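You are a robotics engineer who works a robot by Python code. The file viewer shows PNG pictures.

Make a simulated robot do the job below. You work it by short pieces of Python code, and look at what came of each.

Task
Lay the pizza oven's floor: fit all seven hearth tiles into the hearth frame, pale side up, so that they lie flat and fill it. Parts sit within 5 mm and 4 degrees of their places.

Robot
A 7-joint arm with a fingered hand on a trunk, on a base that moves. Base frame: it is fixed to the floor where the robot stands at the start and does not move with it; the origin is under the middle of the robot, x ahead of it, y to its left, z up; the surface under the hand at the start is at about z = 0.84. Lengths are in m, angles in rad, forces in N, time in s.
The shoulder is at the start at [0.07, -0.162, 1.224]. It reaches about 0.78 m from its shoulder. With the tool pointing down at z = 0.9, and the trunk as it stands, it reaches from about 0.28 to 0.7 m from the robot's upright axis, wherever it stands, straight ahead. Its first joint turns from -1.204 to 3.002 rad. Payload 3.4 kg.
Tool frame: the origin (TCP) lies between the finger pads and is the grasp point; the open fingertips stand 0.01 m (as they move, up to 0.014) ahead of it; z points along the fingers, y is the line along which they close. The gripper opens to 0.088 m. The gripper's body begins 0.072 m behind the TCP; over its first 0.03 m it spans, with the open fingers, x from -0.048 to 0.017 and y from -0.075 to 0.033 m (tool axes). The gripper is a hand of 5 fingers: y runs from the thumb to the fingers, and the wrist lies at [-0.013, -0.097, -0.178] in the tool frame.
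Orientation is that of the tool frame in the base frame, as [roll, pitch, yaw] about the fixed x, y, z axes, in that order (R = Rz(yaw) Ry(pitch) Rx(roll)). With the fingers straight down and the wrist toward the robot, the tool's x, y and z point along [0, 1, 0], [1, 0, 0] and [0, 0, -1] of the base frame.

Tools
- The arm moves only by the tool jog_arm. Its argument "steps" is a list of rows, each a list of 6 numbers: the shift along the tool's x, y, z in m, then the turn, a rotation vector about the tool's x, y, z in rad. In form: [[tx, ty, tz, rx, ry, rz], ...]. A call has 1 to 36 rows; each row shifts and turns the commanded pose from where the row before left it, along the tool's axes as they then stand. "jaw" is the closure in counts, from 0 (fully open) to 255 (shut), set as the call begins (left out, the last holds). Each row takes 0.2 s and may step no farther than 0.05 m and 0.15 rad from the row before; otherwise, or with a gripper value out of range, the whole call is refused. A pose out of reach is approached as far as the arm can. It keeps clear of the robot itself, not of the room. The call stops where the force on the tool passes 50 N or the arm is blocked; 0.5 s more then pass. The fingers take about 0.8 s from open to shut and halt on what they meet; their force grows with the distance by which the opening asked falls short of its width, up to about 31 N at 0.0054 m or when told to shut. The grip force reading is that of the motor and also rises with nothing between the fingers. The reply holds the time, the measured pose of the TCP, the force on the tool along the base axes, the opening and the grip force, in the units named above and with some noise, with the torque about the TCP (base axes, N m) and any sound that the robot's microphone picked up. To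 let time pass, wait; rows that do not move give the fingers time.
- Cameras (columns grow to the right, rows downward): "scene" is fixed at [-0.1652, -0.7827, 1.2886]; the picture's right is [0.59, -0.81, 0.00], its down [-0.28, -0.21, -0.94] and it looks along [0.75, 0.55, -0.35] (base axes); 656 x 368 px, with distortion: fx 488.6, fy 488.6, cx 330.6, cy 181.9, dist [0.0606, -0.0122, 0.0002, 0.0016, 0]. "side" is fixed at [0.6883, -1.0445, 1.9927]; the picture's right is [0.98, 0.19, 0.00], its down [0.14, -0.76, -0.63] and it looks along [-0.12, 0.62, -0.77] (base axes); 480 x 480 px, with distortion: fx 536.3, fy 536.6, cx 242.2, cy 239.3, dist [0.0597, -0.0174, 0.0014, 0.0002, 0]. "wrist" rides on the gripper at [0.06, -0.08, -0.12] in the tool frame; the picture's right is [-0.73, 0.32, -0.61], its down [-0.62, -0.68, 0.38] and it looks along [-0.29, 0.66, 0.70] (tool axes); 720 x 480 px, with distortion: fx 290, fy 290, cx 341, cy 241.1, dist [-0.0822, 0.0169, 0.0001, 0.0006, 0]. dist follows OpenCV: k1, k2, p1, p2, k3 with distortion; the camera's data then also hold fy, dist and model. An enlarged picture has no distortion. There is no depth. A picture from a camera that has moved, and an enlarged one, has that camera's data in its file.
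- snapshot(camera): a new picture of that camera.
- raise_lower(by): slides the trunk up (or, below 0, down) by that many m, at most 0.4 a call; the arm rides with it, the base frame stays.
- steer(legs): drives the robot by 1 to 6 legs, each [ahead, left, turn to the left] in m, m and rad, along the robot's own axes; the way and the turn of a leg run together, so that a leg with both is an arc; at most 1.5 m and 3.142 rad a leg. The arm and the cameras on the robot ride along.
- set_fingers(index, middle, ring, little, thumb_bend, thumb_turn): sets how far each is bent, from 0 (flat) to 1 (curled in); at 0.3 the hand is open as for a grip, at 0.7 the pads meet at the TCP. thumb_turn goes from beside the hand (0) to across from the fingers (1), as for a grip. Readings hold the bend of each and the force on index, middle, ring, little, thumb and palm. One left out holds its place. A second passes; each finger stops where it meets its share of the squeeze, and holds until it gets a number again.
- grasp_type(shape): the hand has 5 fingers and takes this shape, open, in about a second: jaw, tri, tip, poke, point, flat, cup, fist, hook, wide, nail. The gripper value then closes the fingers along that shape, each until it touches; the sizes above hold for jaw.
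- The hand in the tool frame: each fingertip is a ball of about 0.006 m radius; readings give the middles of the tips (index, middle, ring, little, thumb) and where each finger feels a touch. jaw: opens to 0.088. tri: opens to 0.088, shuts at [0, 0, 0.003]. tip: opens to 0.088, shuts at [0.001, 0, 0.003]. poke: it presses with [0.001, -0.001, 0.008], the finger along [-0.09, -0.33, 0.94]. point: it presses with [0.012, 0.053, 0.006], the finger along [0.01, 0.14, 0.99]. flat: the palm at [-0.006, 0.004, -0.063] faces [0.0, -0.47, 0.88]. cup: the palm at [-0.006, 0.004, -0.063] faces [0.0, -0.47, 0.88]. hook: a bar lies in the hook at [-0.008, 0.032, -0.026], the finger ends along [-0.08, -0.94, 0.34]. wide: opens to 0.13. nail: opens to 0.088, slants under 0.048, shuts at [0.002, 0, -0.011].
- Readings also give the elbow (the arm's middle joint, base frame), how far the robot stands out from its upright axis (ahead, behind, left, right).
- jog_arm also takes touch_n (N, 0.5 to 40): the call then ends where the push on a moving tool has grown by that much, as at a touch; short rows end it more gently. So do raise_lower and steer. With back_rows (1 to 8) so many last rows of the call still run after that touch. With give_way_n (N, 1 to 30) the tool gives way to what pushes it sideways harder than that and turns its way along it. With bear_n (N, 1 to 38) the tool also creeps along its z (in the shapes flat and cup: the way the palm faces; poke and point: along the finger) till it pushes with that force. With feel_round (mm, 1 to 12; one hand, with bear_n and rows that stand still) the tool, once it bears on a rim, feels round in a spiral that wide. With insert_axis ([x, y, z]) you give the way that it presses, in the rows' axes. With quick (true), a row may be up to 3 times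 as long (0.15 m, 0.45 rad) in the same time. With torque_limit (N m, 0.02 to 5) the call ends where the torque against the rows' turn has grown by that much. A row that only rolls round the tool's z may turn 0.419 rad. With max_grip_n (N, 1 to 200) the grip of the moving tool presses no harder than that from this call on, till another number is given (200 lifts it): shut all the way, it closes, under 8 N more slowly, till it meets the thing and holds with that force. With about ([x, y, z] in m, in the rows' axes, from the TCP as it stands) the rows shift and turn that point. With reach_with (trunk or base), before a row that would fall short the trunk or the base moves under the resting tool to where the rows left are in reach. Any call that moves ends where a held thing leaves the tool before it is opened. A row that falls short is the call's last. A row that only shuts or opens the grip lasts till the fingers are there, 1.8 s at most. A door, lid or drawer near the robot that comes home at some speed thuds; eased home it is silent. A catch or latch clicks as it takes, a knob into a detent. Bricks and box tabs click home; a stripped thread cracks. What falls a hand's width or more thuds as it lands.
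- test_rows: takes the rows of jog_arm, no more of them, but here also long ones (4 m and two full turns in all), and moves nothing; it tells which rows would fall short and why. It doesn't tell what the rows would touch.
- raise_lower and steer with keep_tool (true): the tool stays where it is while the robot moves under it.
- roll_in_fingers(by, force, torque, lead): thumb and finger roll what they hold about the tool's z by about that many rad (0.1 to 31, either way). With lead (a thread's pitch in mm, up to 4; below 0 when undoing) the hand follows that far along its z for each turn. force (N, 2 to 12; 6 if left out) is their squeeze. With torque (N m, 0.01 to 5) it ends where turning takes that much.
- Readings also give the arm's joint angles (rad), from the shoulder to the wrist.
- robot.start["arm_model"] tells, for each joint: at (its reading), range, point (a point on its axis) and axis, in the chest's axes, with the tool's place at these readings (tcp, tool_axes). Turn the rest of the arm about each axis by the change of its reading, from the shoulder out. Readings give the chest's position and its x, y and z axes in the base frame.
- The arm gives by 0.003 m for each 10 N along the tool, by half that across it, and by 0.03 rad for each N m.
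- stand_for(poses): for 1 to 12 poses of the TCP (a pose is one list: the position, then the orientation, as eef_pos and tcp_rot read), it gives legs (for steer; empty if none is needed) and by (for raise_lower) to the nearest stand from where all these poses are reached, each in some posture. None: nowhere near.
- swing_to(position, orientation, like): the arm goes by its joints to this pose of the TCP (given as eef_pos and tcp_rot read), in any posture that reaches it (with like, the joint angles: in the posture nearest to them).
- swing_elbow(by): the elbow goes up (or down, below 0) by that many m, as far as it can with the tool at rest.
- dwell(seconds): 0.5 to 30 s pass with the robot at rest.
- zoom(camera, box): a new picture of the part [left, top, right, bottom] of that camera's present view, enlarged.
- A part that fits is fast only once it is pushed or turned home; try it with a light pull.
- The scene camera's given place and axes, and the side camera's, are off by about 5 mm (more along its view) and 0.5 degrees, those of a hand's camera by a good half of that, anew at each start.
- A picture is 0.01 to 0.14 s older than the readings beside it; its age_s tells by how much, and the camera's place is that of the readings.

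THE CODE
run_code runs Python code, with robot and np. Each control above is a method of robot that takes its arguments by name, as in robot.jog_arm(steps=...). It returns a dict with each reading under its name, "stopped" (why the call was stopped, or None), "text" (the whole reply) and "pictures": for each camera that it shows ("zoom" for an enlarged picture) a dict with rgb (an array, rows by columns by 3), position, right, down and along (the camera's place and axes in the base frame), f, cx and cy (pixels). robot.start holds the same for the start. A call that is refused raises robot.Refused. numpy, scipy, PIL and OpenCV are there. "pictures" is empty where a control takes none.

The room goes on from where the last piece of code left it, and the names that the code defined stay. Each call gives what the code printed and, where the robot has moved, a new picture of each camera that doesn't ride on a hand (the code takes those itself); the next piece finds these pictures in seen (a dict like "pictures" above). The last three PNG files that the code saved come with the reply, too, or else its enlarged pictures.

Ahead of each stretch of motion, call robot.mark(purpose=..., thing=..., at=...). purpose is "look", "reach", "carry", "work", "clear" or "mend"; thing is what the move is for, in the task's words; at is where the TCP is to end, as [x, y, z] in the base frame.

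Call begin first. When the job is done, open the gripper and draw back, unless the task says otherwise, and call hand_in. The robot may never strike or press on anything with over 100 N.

Request:
begin()

```text
The code runs in /workdir/runs/start0.
time_s: 0.0
eef_pos: [0.4043, -0.3698, 1.0979]
tcp_rot: [3.142, -0.001, 1.571]
wrist_force: [-0.9, 0.3, -0.7]
ft_torque: [0.0, 0.02, 0.0]
grip_width: 0.0876
grip_force: 0.2
shape: jaw
bend: [0.3, 0.3, 0.3, 0.3, 0.3, 0.97]
finger forces: [0.0, 0.0, 0.1, 0.1, 0.1, 0.0]
fingertips: [[0.0051, 0.0488, 0.0023], [-0.0098, 0.0504, 0.0024], [-0.023, 0.0491, -0.0001], [-0.0359, 0.0481, -0.0161], [-0.0007, -0.0504, 0.0019]]
joint angles: [-0.15, 2.562, -0.538, 2.138, 0.562, 0.068, 1.812]
elbow: [0.1303, -0.3438, 1.4687]
trunk travel left (down, up): [-0.71, 0.23]
robot x, y, heading: [-0.0011, -0.0011, -0.002]
stands out: [0.468, 0.261, 0.261, 0.434]
chest position: [0.0011, -0.0027, 1.2233]
chest axes: [[1.0, 0.0, -0.0001], [0.0, 1.0, 0.0021], [0.0001, -0.0021, 1.0]]
at 0 s; pictures: scene, side
```

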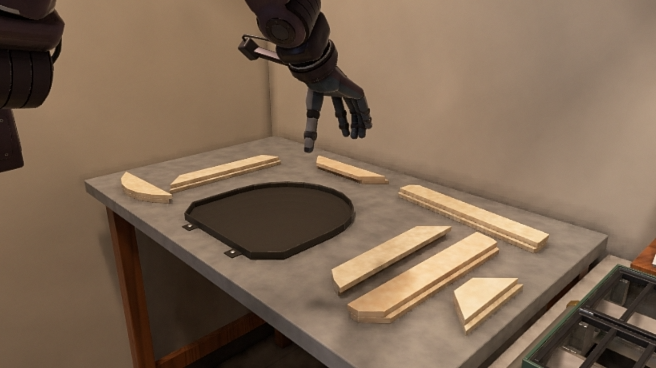

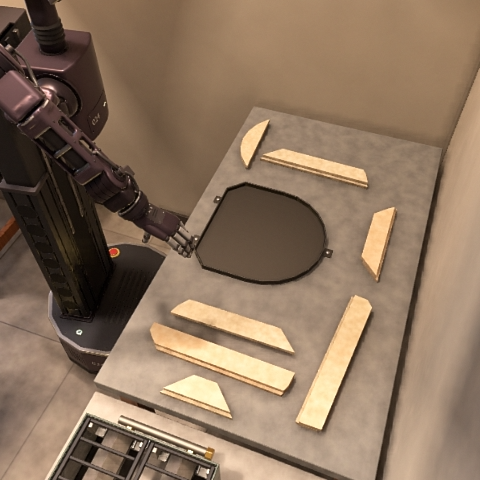

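```python
import numpy as np, cv2, os
from PIL import Image
print(robot.start.keys())
for k,v in robot.start.items():
    if k not in('pictures','text'): print(k, v)
for c,p in robot.start['pictures'].items():
    print(c,{k:(v if k!='rgb' else v.shape) for k,v in p.items()})
z1=robot.zoom(camera='side',box=[140,280,320,460])
z2=robot.zoom(camera='side',box=[220,100,400,280])
z3=robot.zoom(camera='side',box=[180,150,350,320])
for z in (z1,z2,z3):
    p=z['pictures']['zoom']
    print({k:(v if k!='rgb' else v.shape) for k,v in p.items()})
```

```text
dict_keys(['stopped', 'text', 'time_s', 'eef_pos', 'tcp_rot', 'wrist_force', 'ft_torque', 'grip_width', 'grip_force', 'shape', 'bend', 'finger forces', 'fingertips', 'joint angles', 'elbow', 'trunk travel left (down, up)', 'robot x, y, heading', 'stands out', 'chest position', 'chest axes', 'pictures', 'arm_model'])
stopped None
time_s 0.0
eef_pos [0.4043, -0.3698, 1.0979]
tcp_rot [3.142, -0.001, 1.571]
wrist_force [-0.9, 0.3, -0.7]
ft_torque [0.0, 0.02, 0.0]
grip_width 0.0876
grip_force 0.2
shape jaw
bend [0.3, 0.3, 0.3, 0.3, 0.3, 0.97]
finger forces [0.0, 0.0, 0.1, 0.1, 0.1, 0.0]
fingertips [[0.0051, 0.0488, 0.0023], [-0.0098, 0.0504, 0.0024], [-0.023, 0.0491, -0.0001], [-0.0359, 0.0481, -0.0161], [-0.0007, -0.0504, 0.0019]]
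joint angles [-0.15, 2.562, -0.538, 2.138, 0.562, 0.068, 1.812]
elbow [0.1303, -0.3438, 1.4687]
trunk travel left (down, up) [-0.71, 0.23]
robot x, y, heading [-0.0011, -0.0011, -0.002]
stands out [0.468, 0.261, 0.261, 0.434]
chest position [0.0011, -0.0027, 1.2233]
chest axes [[1.0, 0.0, -0.0001], [0.0, 1.0, 0.0021], [0.0001, -0.0021, 1.0]]
arm_model {'at': [-0.14992, 2.56267, -0.53791, 2.13838, 0.56217, 0.06877, 1.81183], 'range': [[-1.15192, 2.96706], [-0.40143, 2.56563], [-2.56563, 2.56563], [0.03491, 2.51327], [-2.86234, 2.86234], [-1.41372, 1.41372], [-3.00197, 3.00197]], 'point': [[0.0698, -0.0926, 0.0002], [0.0698, -0.1591, 0.0003], [0.0814, -0.2097, 0.0772], [0.1314, -0.3399, 0.2449], [0.1981, -0.3654, 0.1929], [0.307, -0.3777, 0.0532], [0.3401, -0.3778, 0.0093]], 'axis': [[0.0, -1.0, 0.0021], [-0.9888, 0.0003, 0.1492], [0.1249, -0.5454, 0.8288], [0.5767, 0.7196, 0.3867], [0.6136, -0.0691, -0.7866], [0.7754, 0.2406, 0.5838], [0.6019, -0.0024, -0.7985]], 'slides': [False, False, False, False, False, False, False], 'tcp': [0.4039, -0.3656, -0.1246], 'tool_axes': [[0.0, 1.0, -0.0031], [1.0, 0.0, 0.0002], [0.0002, -0.0031, -1.0]]}
scene {'position': array([-0.1652, -0.7827,  1.2886]), 'right': array([ 0.5927, -0.8054,  0.    ]), 'down': array([-0.2844, -0.2093, -0.9356]), 'along': array([ 0.7535,  0.5545, -0.3531]), 'f': 488.6, 'cx': 330.6, 'cy': 181.9, 'fy': 488.6, 'dist': array([ 0.0606, -0.0122,  0.0002,  0.0016,  0.    ]), 'model': 'radial', 'age_s': 0.116, 'rgb': (368, 656, 3)}
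wrist {'position': array([ 0.3237, -0.3106,  1.2178]), 'right': array([ 0.3218, -0.728 ,  0.6053]), 'down': array([-0.6825, -0.6215, -0.3846]), 'along': array([ 0.6562, -0.2894, -0.6969]), 'f': 290.0, 'cx': 341.0, 'cy': 241.1, 'fy': 290.0, 'dist': array([-0.0822,  0.0169,  0.0001,  0.0006,  0.    ]), 'model': 'radial', 'age_s': 0.117, 'rgb': (480, 720, 3)}
side {'position': array([ 0.6883, -1.0445,  1.9927]), 'right': array([0.9826, 0.1859, 0.    ]), 'down': array([ 0.1437, -0.7594, -0.6346]), 'along': array([-0.118 ,  0.6235, -0.7729]), 'f': 536.3, 'cx': 242.2, 'cy': 239.3, 'fy': 536.6, 'dist': array([ 0.0597, -0.0174,  0.0014,  0.0002,  0.    ]), 'model': 'radial', 'age_s': 0.094, 'rgb': (480, 480, 3)}
{'position': array([ 0.6883, -1.0445,  1.9927]), 'right': array([0.9826, 0.1859, 0.    ]), 'down': array([ 0.1437, -0.7594, -0.6346]), 'along': array([-0.118 ,  0.6235, -0.7729]), 'f': 1433.5, 'cx': 272.4, 'cy': -105.8, 'age_s': 0.094, 'rgb': (480, 480, 3)}
{'position': array([ 0.6883, -1.0445,  1.9927]), 'right': array([0.9826, 0.1859, 0.    ]), 'down': array([ 0.1437, -0.7594, -0.6346]), 'along': array([-0.118 ,  0.6235, -0.7729]), 'f': 1434.8, 'cx': 59.6, 'cy': 371.2, 'age_s': 0.094, 'rgb': (480, 480, 3)}
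{'position': array([ 0.6883, -1.0445,  1.9927]), 'right': array([0.9826, 0.1859, 0.    ]), 'down': array([ 0.1437, -0.7594, -0.6346]), 'along': array([-0.118 ,  0.6235, -0.7729]), 'f': 1516.8, 'cx': 175.7, 'cy': 252.2, 'age_s': 0.094, 'rgb': (480, 480, 3)}
at 0 s; pictures: 002_zoom.png, 003_zoom.png, 004_zoom.png
```

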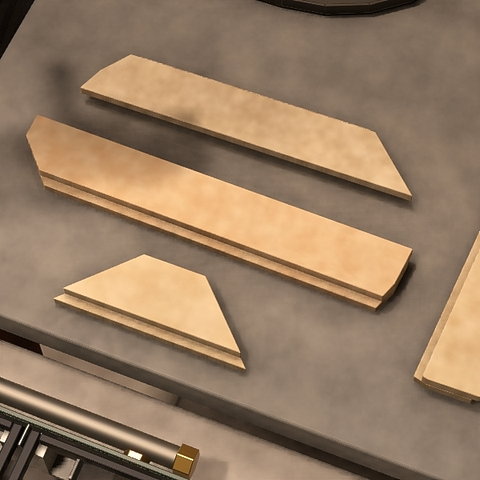

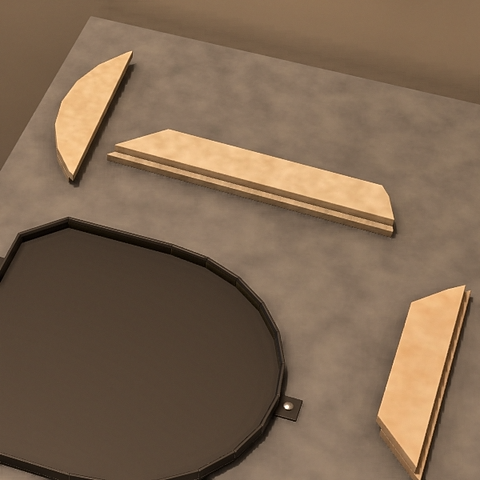

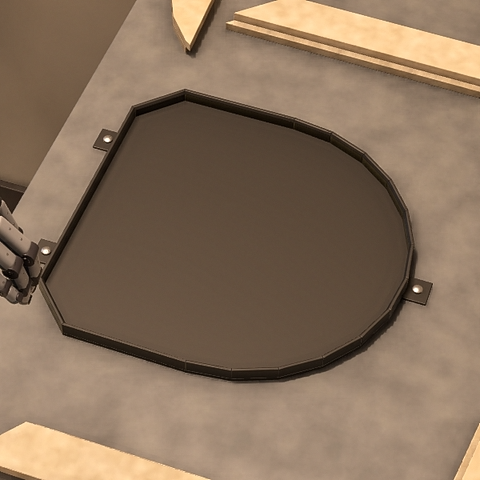

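```python
def Z(cam,box):
    return robot.zoom(camera=cam,box=box)['pictures']['zoom']
def save(name,img):
    Image.fromarray(np.ascontiguousarray(img)).save(name)
sb={'A':[225,105,295,175],'B':[255,110,375,230],'C':[335,200,425,290],'D':[262,290,407,435],'E':[165,260,300,395],'F':[145,280,300,435],'G':[155,360,240,445],'Fr':[185,160,340,315]}
cb={'A':[105,160,185,205],'B':[160,140,290,213],'C':[305,145,395,196],'D':[390,170,560,265],'E':[320,215,470,299],'F':[340,225,520,326],'G':[430,268,550,336],'Fr':[175,170,365,277]}
S={k:Z('side',b) for k,b in sb.items()}
C={k:Z('scene',b) for k,b in cb.items()}
for k in S: print(k,S[k]['rgb'].shape,S[k]['f'],C[k]['rgb'].shape,C[k]['f'])
save('m1.png',np.vstack([np.hstack([C['A']['rgb'],C['B']['rgb']]),np.hstack([C['C']['rgb'],C['D']['rgb']])]) if len({C[k]['rgb'].shape for k in C})==1 else C['A']['rgb'])
```

```text
A (480, 480, 3) 3679.9 (373, 656, 3) 4068.0
B (480, 480, 3) 2151.8 (373, 656, 3) 2483.4
C (480, 480, 3) 2868.3 (373, 656, 3) 3567.6
D (480, 480, 3) 1785.8 (373, 656, 3) 1920.1
E (480, 480, 3) 1908.8 (373, 656, 3) 2150.1
F (480, 480, 3) 1664.6 (373, 656, 3) 1799.7
G (480, 480, 3) 3042.2 (373, 656, 3) 2683.4
Fr (480, 480, 3) 1663.7 (373, 656, 3) 1693.6
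at 0 s; pictures: m1.png
```

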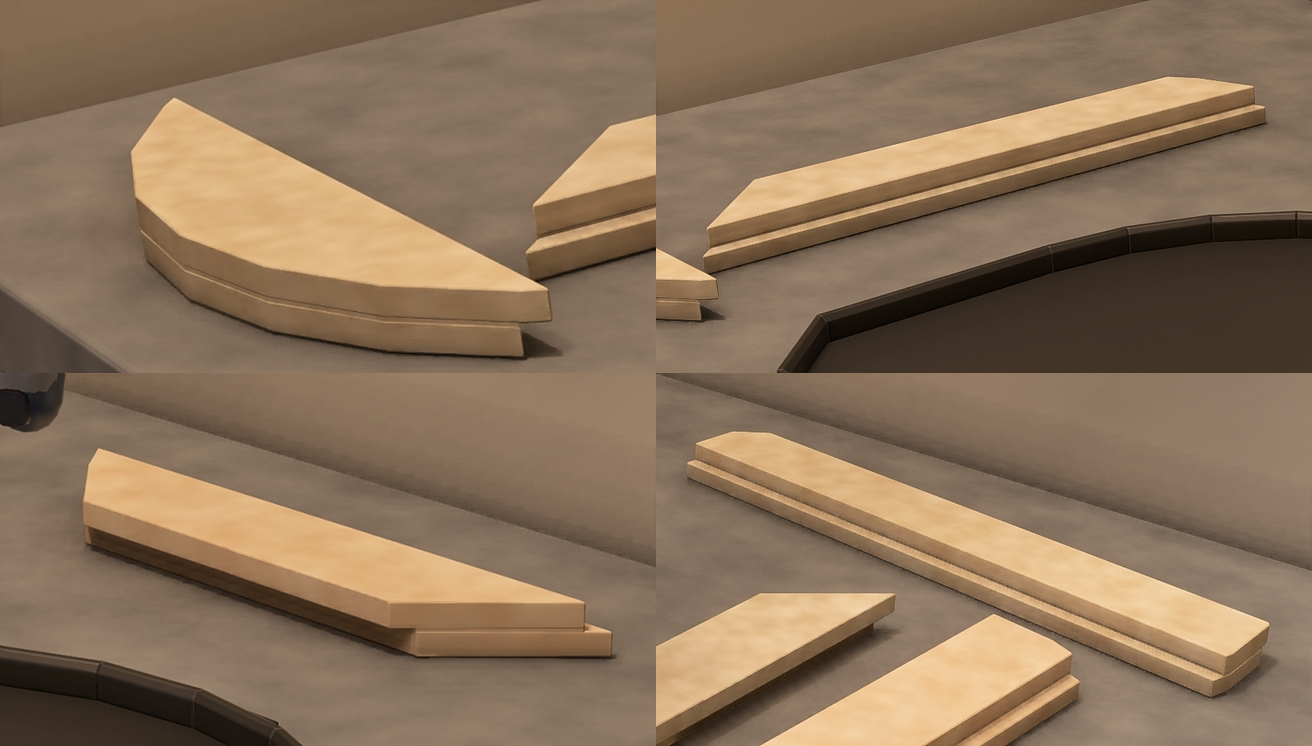

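```python
save('m2.png',np.vstack([np.hstack([C['E']['rgb'],C['F']['rgb']]),np.hstack([C['G']['rgb'],C['Fr']['rgb']])]))
save('m3.png',np.vstack([np.hstack([S['A']['rgb'],S['B']['rgb']]),np.hstack([S['C']['rgb'],S['D']['rgb']])]))
save('m4.png',np.vstack([np.hstack([S['E']['rgb'],S['F']['rgb']]),np.hstack([S['G']['rgb'],S['Fr']['rgb']])]))
```

```text
at 0 s; pictures: m2.png, m3.png, m4.png
```

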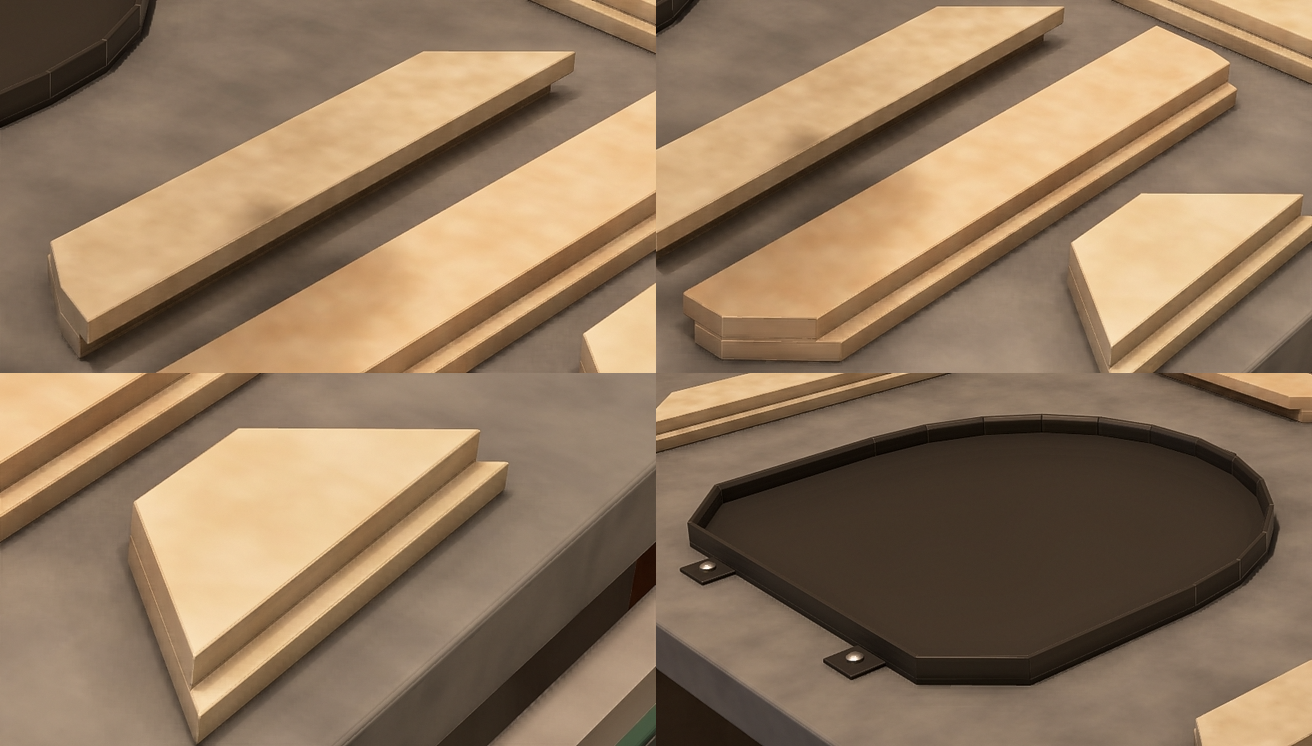

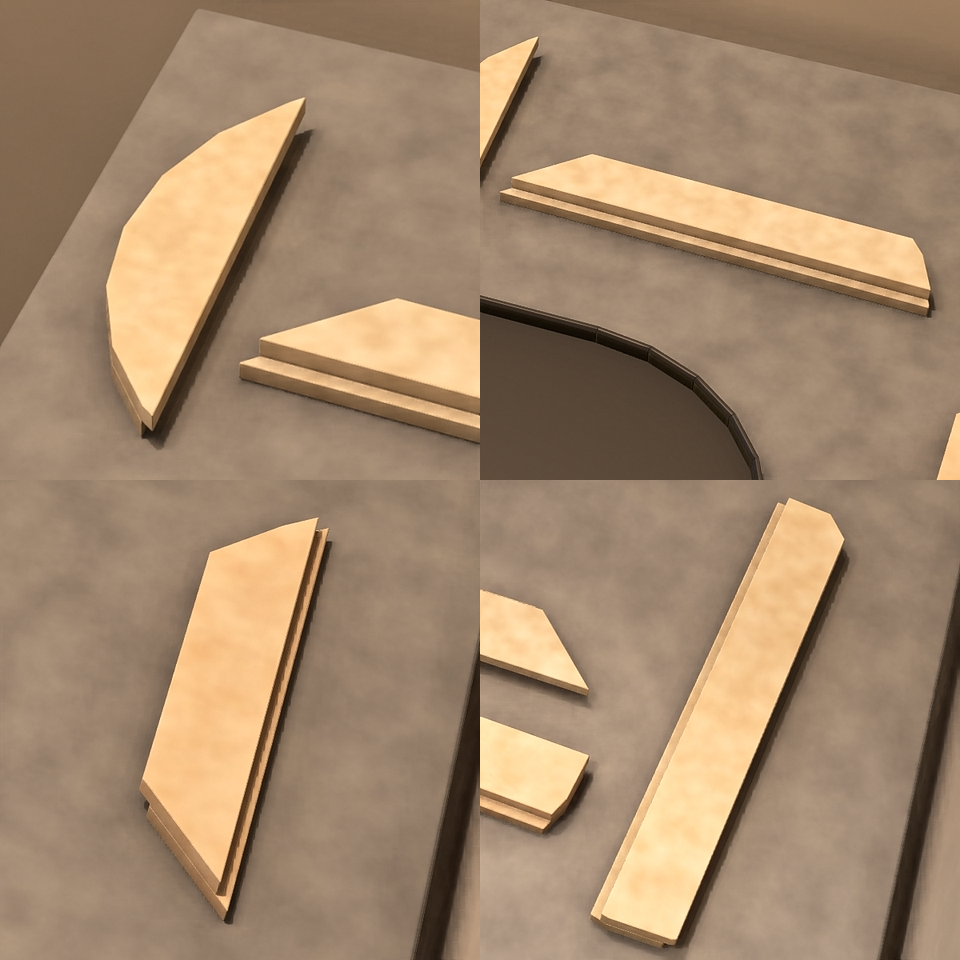

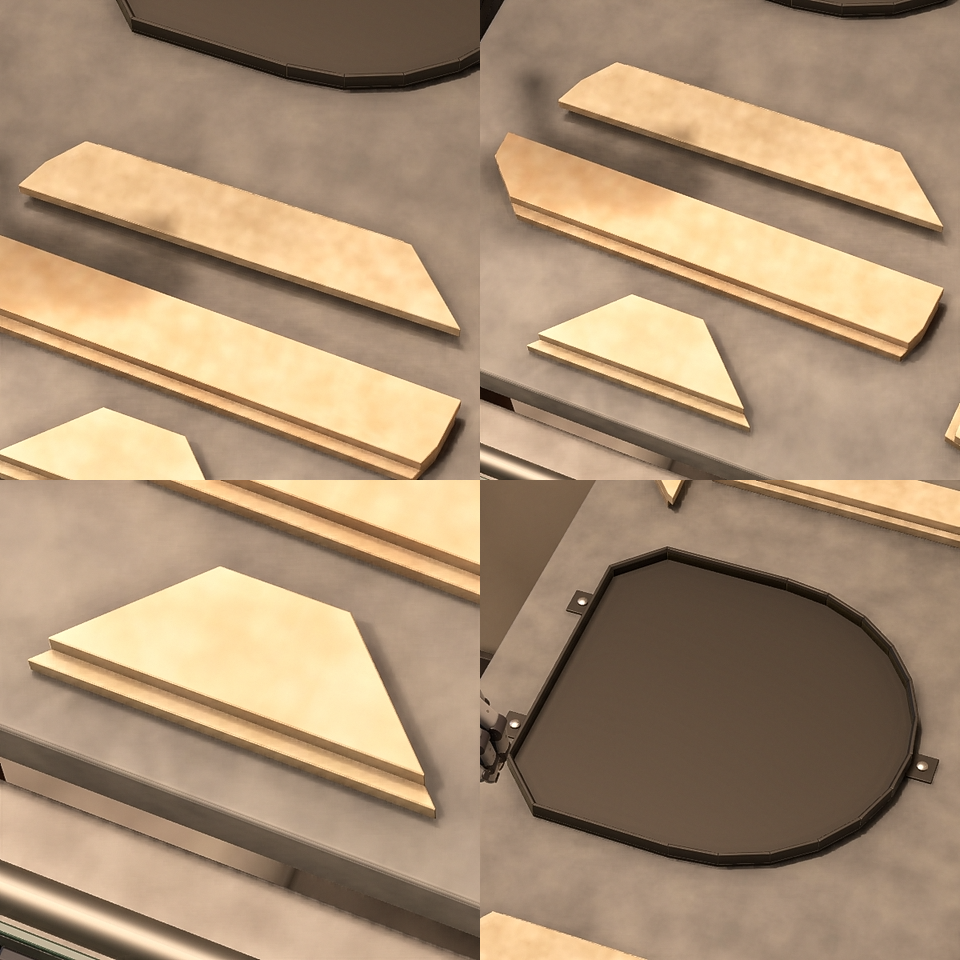

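```python
def camR(p): return np.array([p['right'],p['down'],p['along']],float)
def orthoR(R):
    U,_,Vt=np.linalg.svd(R); return U@Vt
def proj(p,P):
    P=np.atleast_2d(P); q=(P-p['position'])@camR(p).T
    x=q[:,0]/q[:,2]; y=q[:,1]/q[:,2]
    if 'dist' in p:
        k1,k2,p1,p2,k3=p['dist']; r2=x*x+y*y; rad=1+k1*r2+k2*r2*r2+k3*r2**3
        x,y=x*rad+2*p1*x*y+p2*(r2+2*x*x), y*rad+p1*(r2+2*y*y)+2*p2*x*y
    return np.stack([p['f']*x+p['cx'],p.get('fy',p['f'])*y+p['cy']],1)
def rays(p,uv):
    uv=np.atleast_2d(np.array(uv,float))
    if 'dist' in p:
        K=np.array([[p['f'],0,p['cx']],[0,p.get('fy',p['f']),p['cy']],[0,0,1]])
        xy=cv2.undistortPointsIter(uv.reshape(-1,1,2),K,np.array(p['dist']),None,None,(3,50,1e-9)).reshape(-1,2)
    else:
        xy=(uv-[p['cx'],p['cy']])/p['f']
    d=np.c_[xy,np.ones(len(xy))]@np.linalg.inv(camR(p)).T
    return d/np.linalg.norm(d,axis=1,keepdims=True)
def onz(p,uv,z):
    d=rays(p,uv); t=(z-p['position'][2])/d[:,2]
    return p['position']+d*t[:,None]
def tri(p1,uv1,p2,uv2):
    d1=rays(p1,uv1)[0]; d2=rays(p2,uv2)[0]
    A=np.array([d1,-d2]).T; t=np.linalg.lstsq(A,p2['position']-p1['position'],rcond=None)[0]
    a=p1['position']+t[0]*d1; b=p2['position']+t[1]*d2
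    return (a+b)/2, a-b
def mosaic(cam,x0,y0,x1,y1,scale=6):
    base=robot.start['pictures'][cam]
    H,W=base['rgb'].shape[:2]; bw,bh=W/scale,H/scale
    tiles=[]
    nx=int(np.ceil((x1-x0)/(bw*0.9))); ny=int(np.ceil((y1-y0)/(bh*0.9)))
    for i in range(nx):
        for j in range(ny):
            l=min(x0+i*bw*0.9,W-bw); t=min(y0+j*bh*0.9,H-bh)
            tiles.append(Z(cam,[int(l),int(t),int(l+bw),int(t+bh)]))
    f=base['f']*scale
    cx=(base['cx']-x0)*scale; cy=(base['cy']-y0)*scale
    w,h=int((x1-x0)*scale),int((y1-y0)*scale)
    acc=np.zeros((h,w,3)); wt=np.zeros((h,w))
    for t in tiles:
        s=f/t['f']; M=np.array([[s,0,cx-s*t['cx']],[0,s,cy-s*t['cy']]])
        hh,ww=t['rgb'].shape[:2]
        wy=np.minimum(np.arange(hh),np.arange(hh)[::-1])[:,None]; wx=np.minimum(np.arange(ww),np.arange(ww)[::-1])[None,:]
        m=np.clip(np.minimum(wx,wy)-2,0,30).astype(np.float32)
        im=cv2.warpAffine(t['rgb'],M,(w,h),flags=cv2.INTER_CUBIC); mm=cv2.warpAffine(m,M,(w,h))
        acc+=im*mm[...,None]; wt+=mm
    img=(acc/np.maximum(wt,1e-6)[...,None]).clip(0,255).astype(np.uint8)
    t=tiles[0]
    return dict(position=t['position'],right=t['right'],down=t['down'],along=t['along'],f=f,cx=cx,cy=cy,rgb=img)
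MS=mosaic('side',135,105,420,445)
MC=mosaic('scene',105,140,570,345)
def ortho(p,z,x0,x1,y0,y1,res=0.0005):
    # image: columns = -y (left is +y), rows = -x (top is +x)
    xs=np.arange(x1,x0,-res); ys=np.arange(y1,y0,-res)
    Y,X=np.meshgrid(ys,xs)
    uv=proj(p,np.stack([X.ravel(),Y.ravel(),np.full(X.size,z)],1)).astype(np.float32)
    return cv2.remap(p['rgb'],uv[:,0].reshape(X.shape),uv[:,1].reshape(X.shape),cv2.INTER_LINEAR)
save('o1.png',ortho(MS,0.86,0.25,0.95,-0.7,0.6,0.001))
save('o2.png',ortho(MC,0.86,0.25,0.95,-0.7,0.6,0.001))
save('ms.png',MS['rgb']);
Image.fromarray(MC['rgb']).save('/tmp/mc.png')
print(os.getcwd())
```

```text
/workdir/runs/start0
at 0 s; pictures: o1.png, o2.png
```

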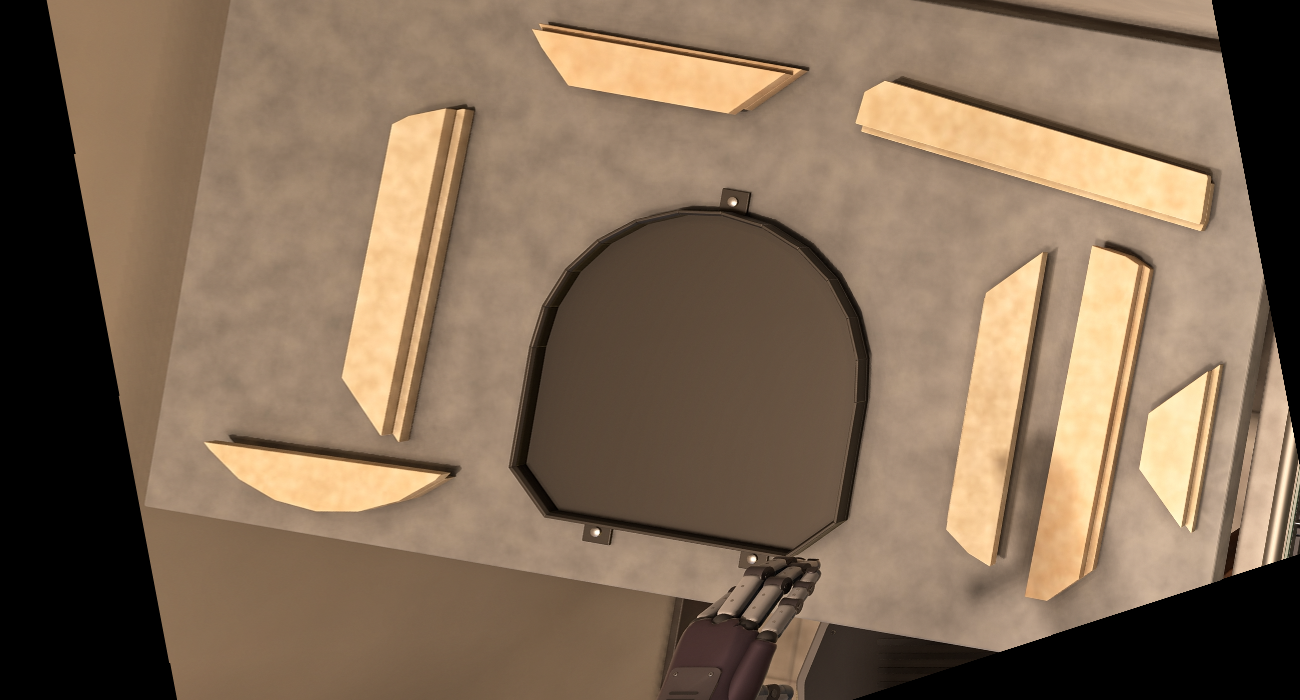

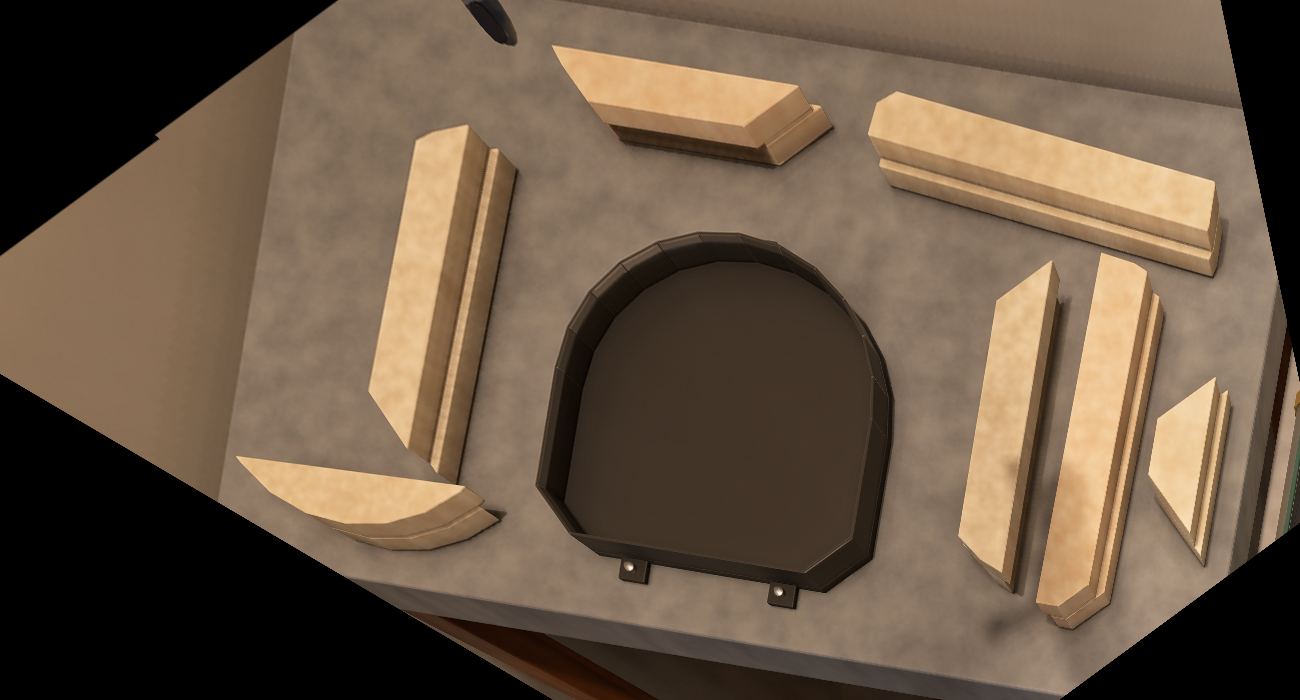

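```python
w0=robot.snapshot(camera='wrist')['pictures']['wrist']
save('w0.png',w0['rgb'])
save('o3.png',ortho(w0,0.86,0.25,0.95,-0.7,0.6,0.001))
```

```text
at 0 s; pictures: w0.png, o3.png
```

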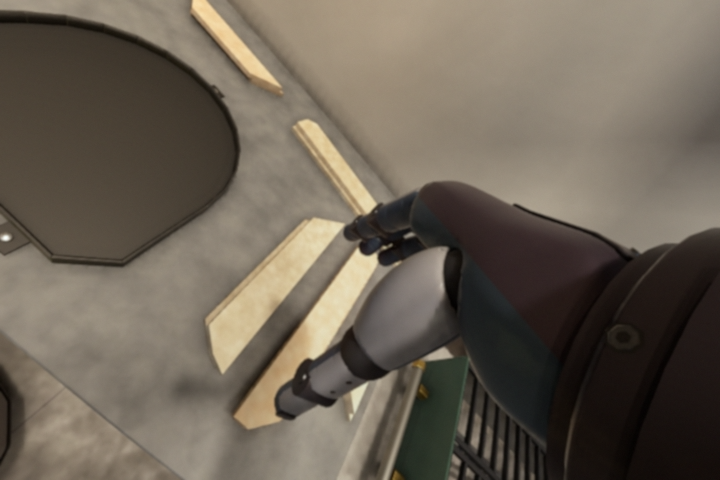

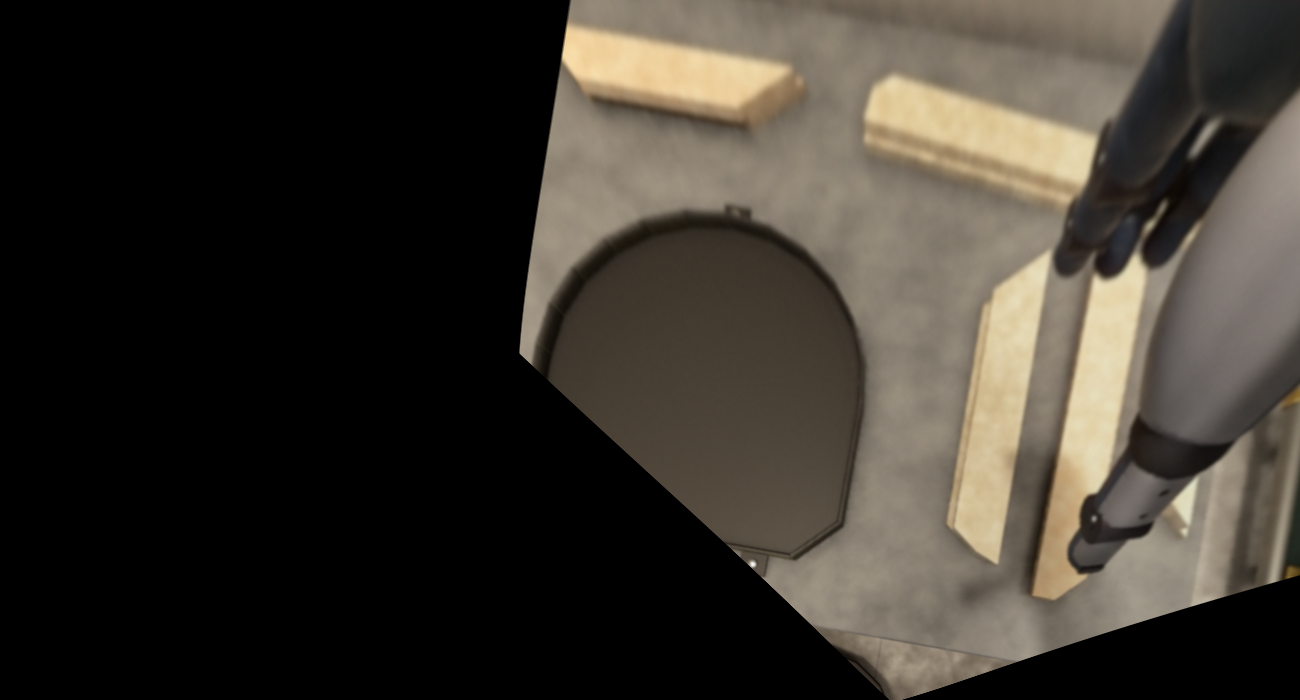

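View /workdir/runs/start0/ms.png

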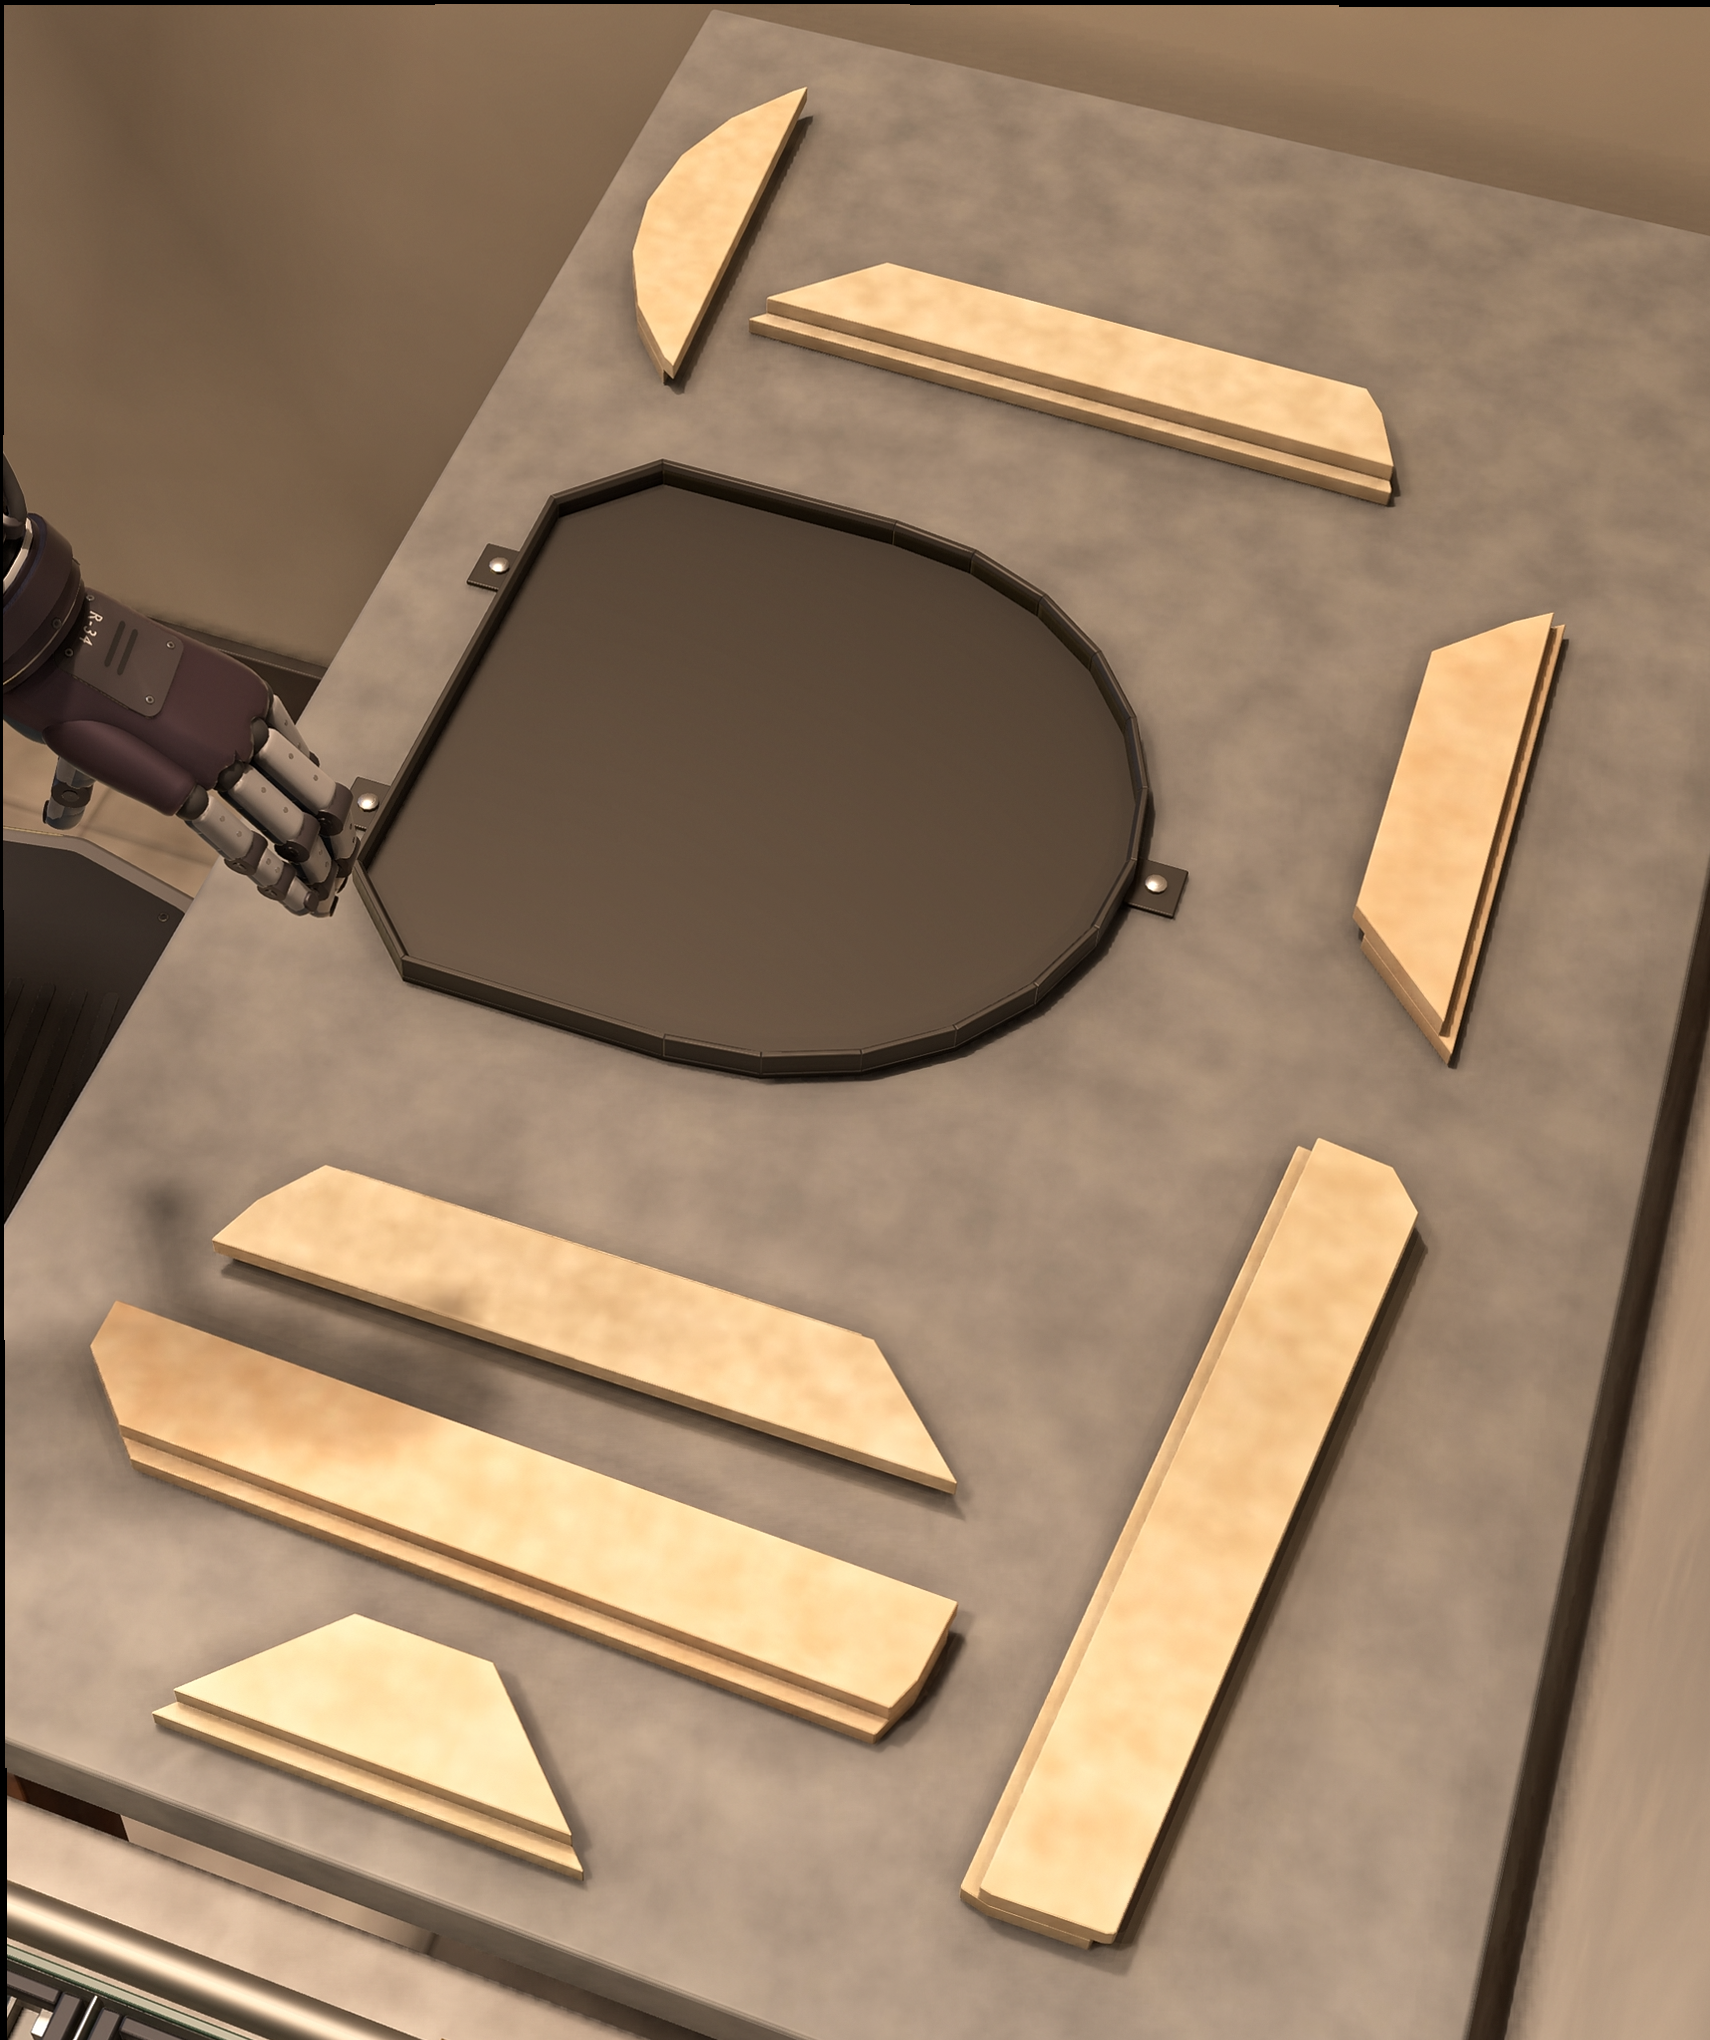

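```python
print(MC['rgb'].shape)
Image.fromarray(MC['rgb'][:800,:1800]).save('/tmp/mc1.png')
Image.fromarray(MC['rgb'][200:,1300:]).save('/tmp/mc2.png')
```

```text
(1230, 2790, 3)
at 0 s; pictures: mc1.png, mc2.png
```

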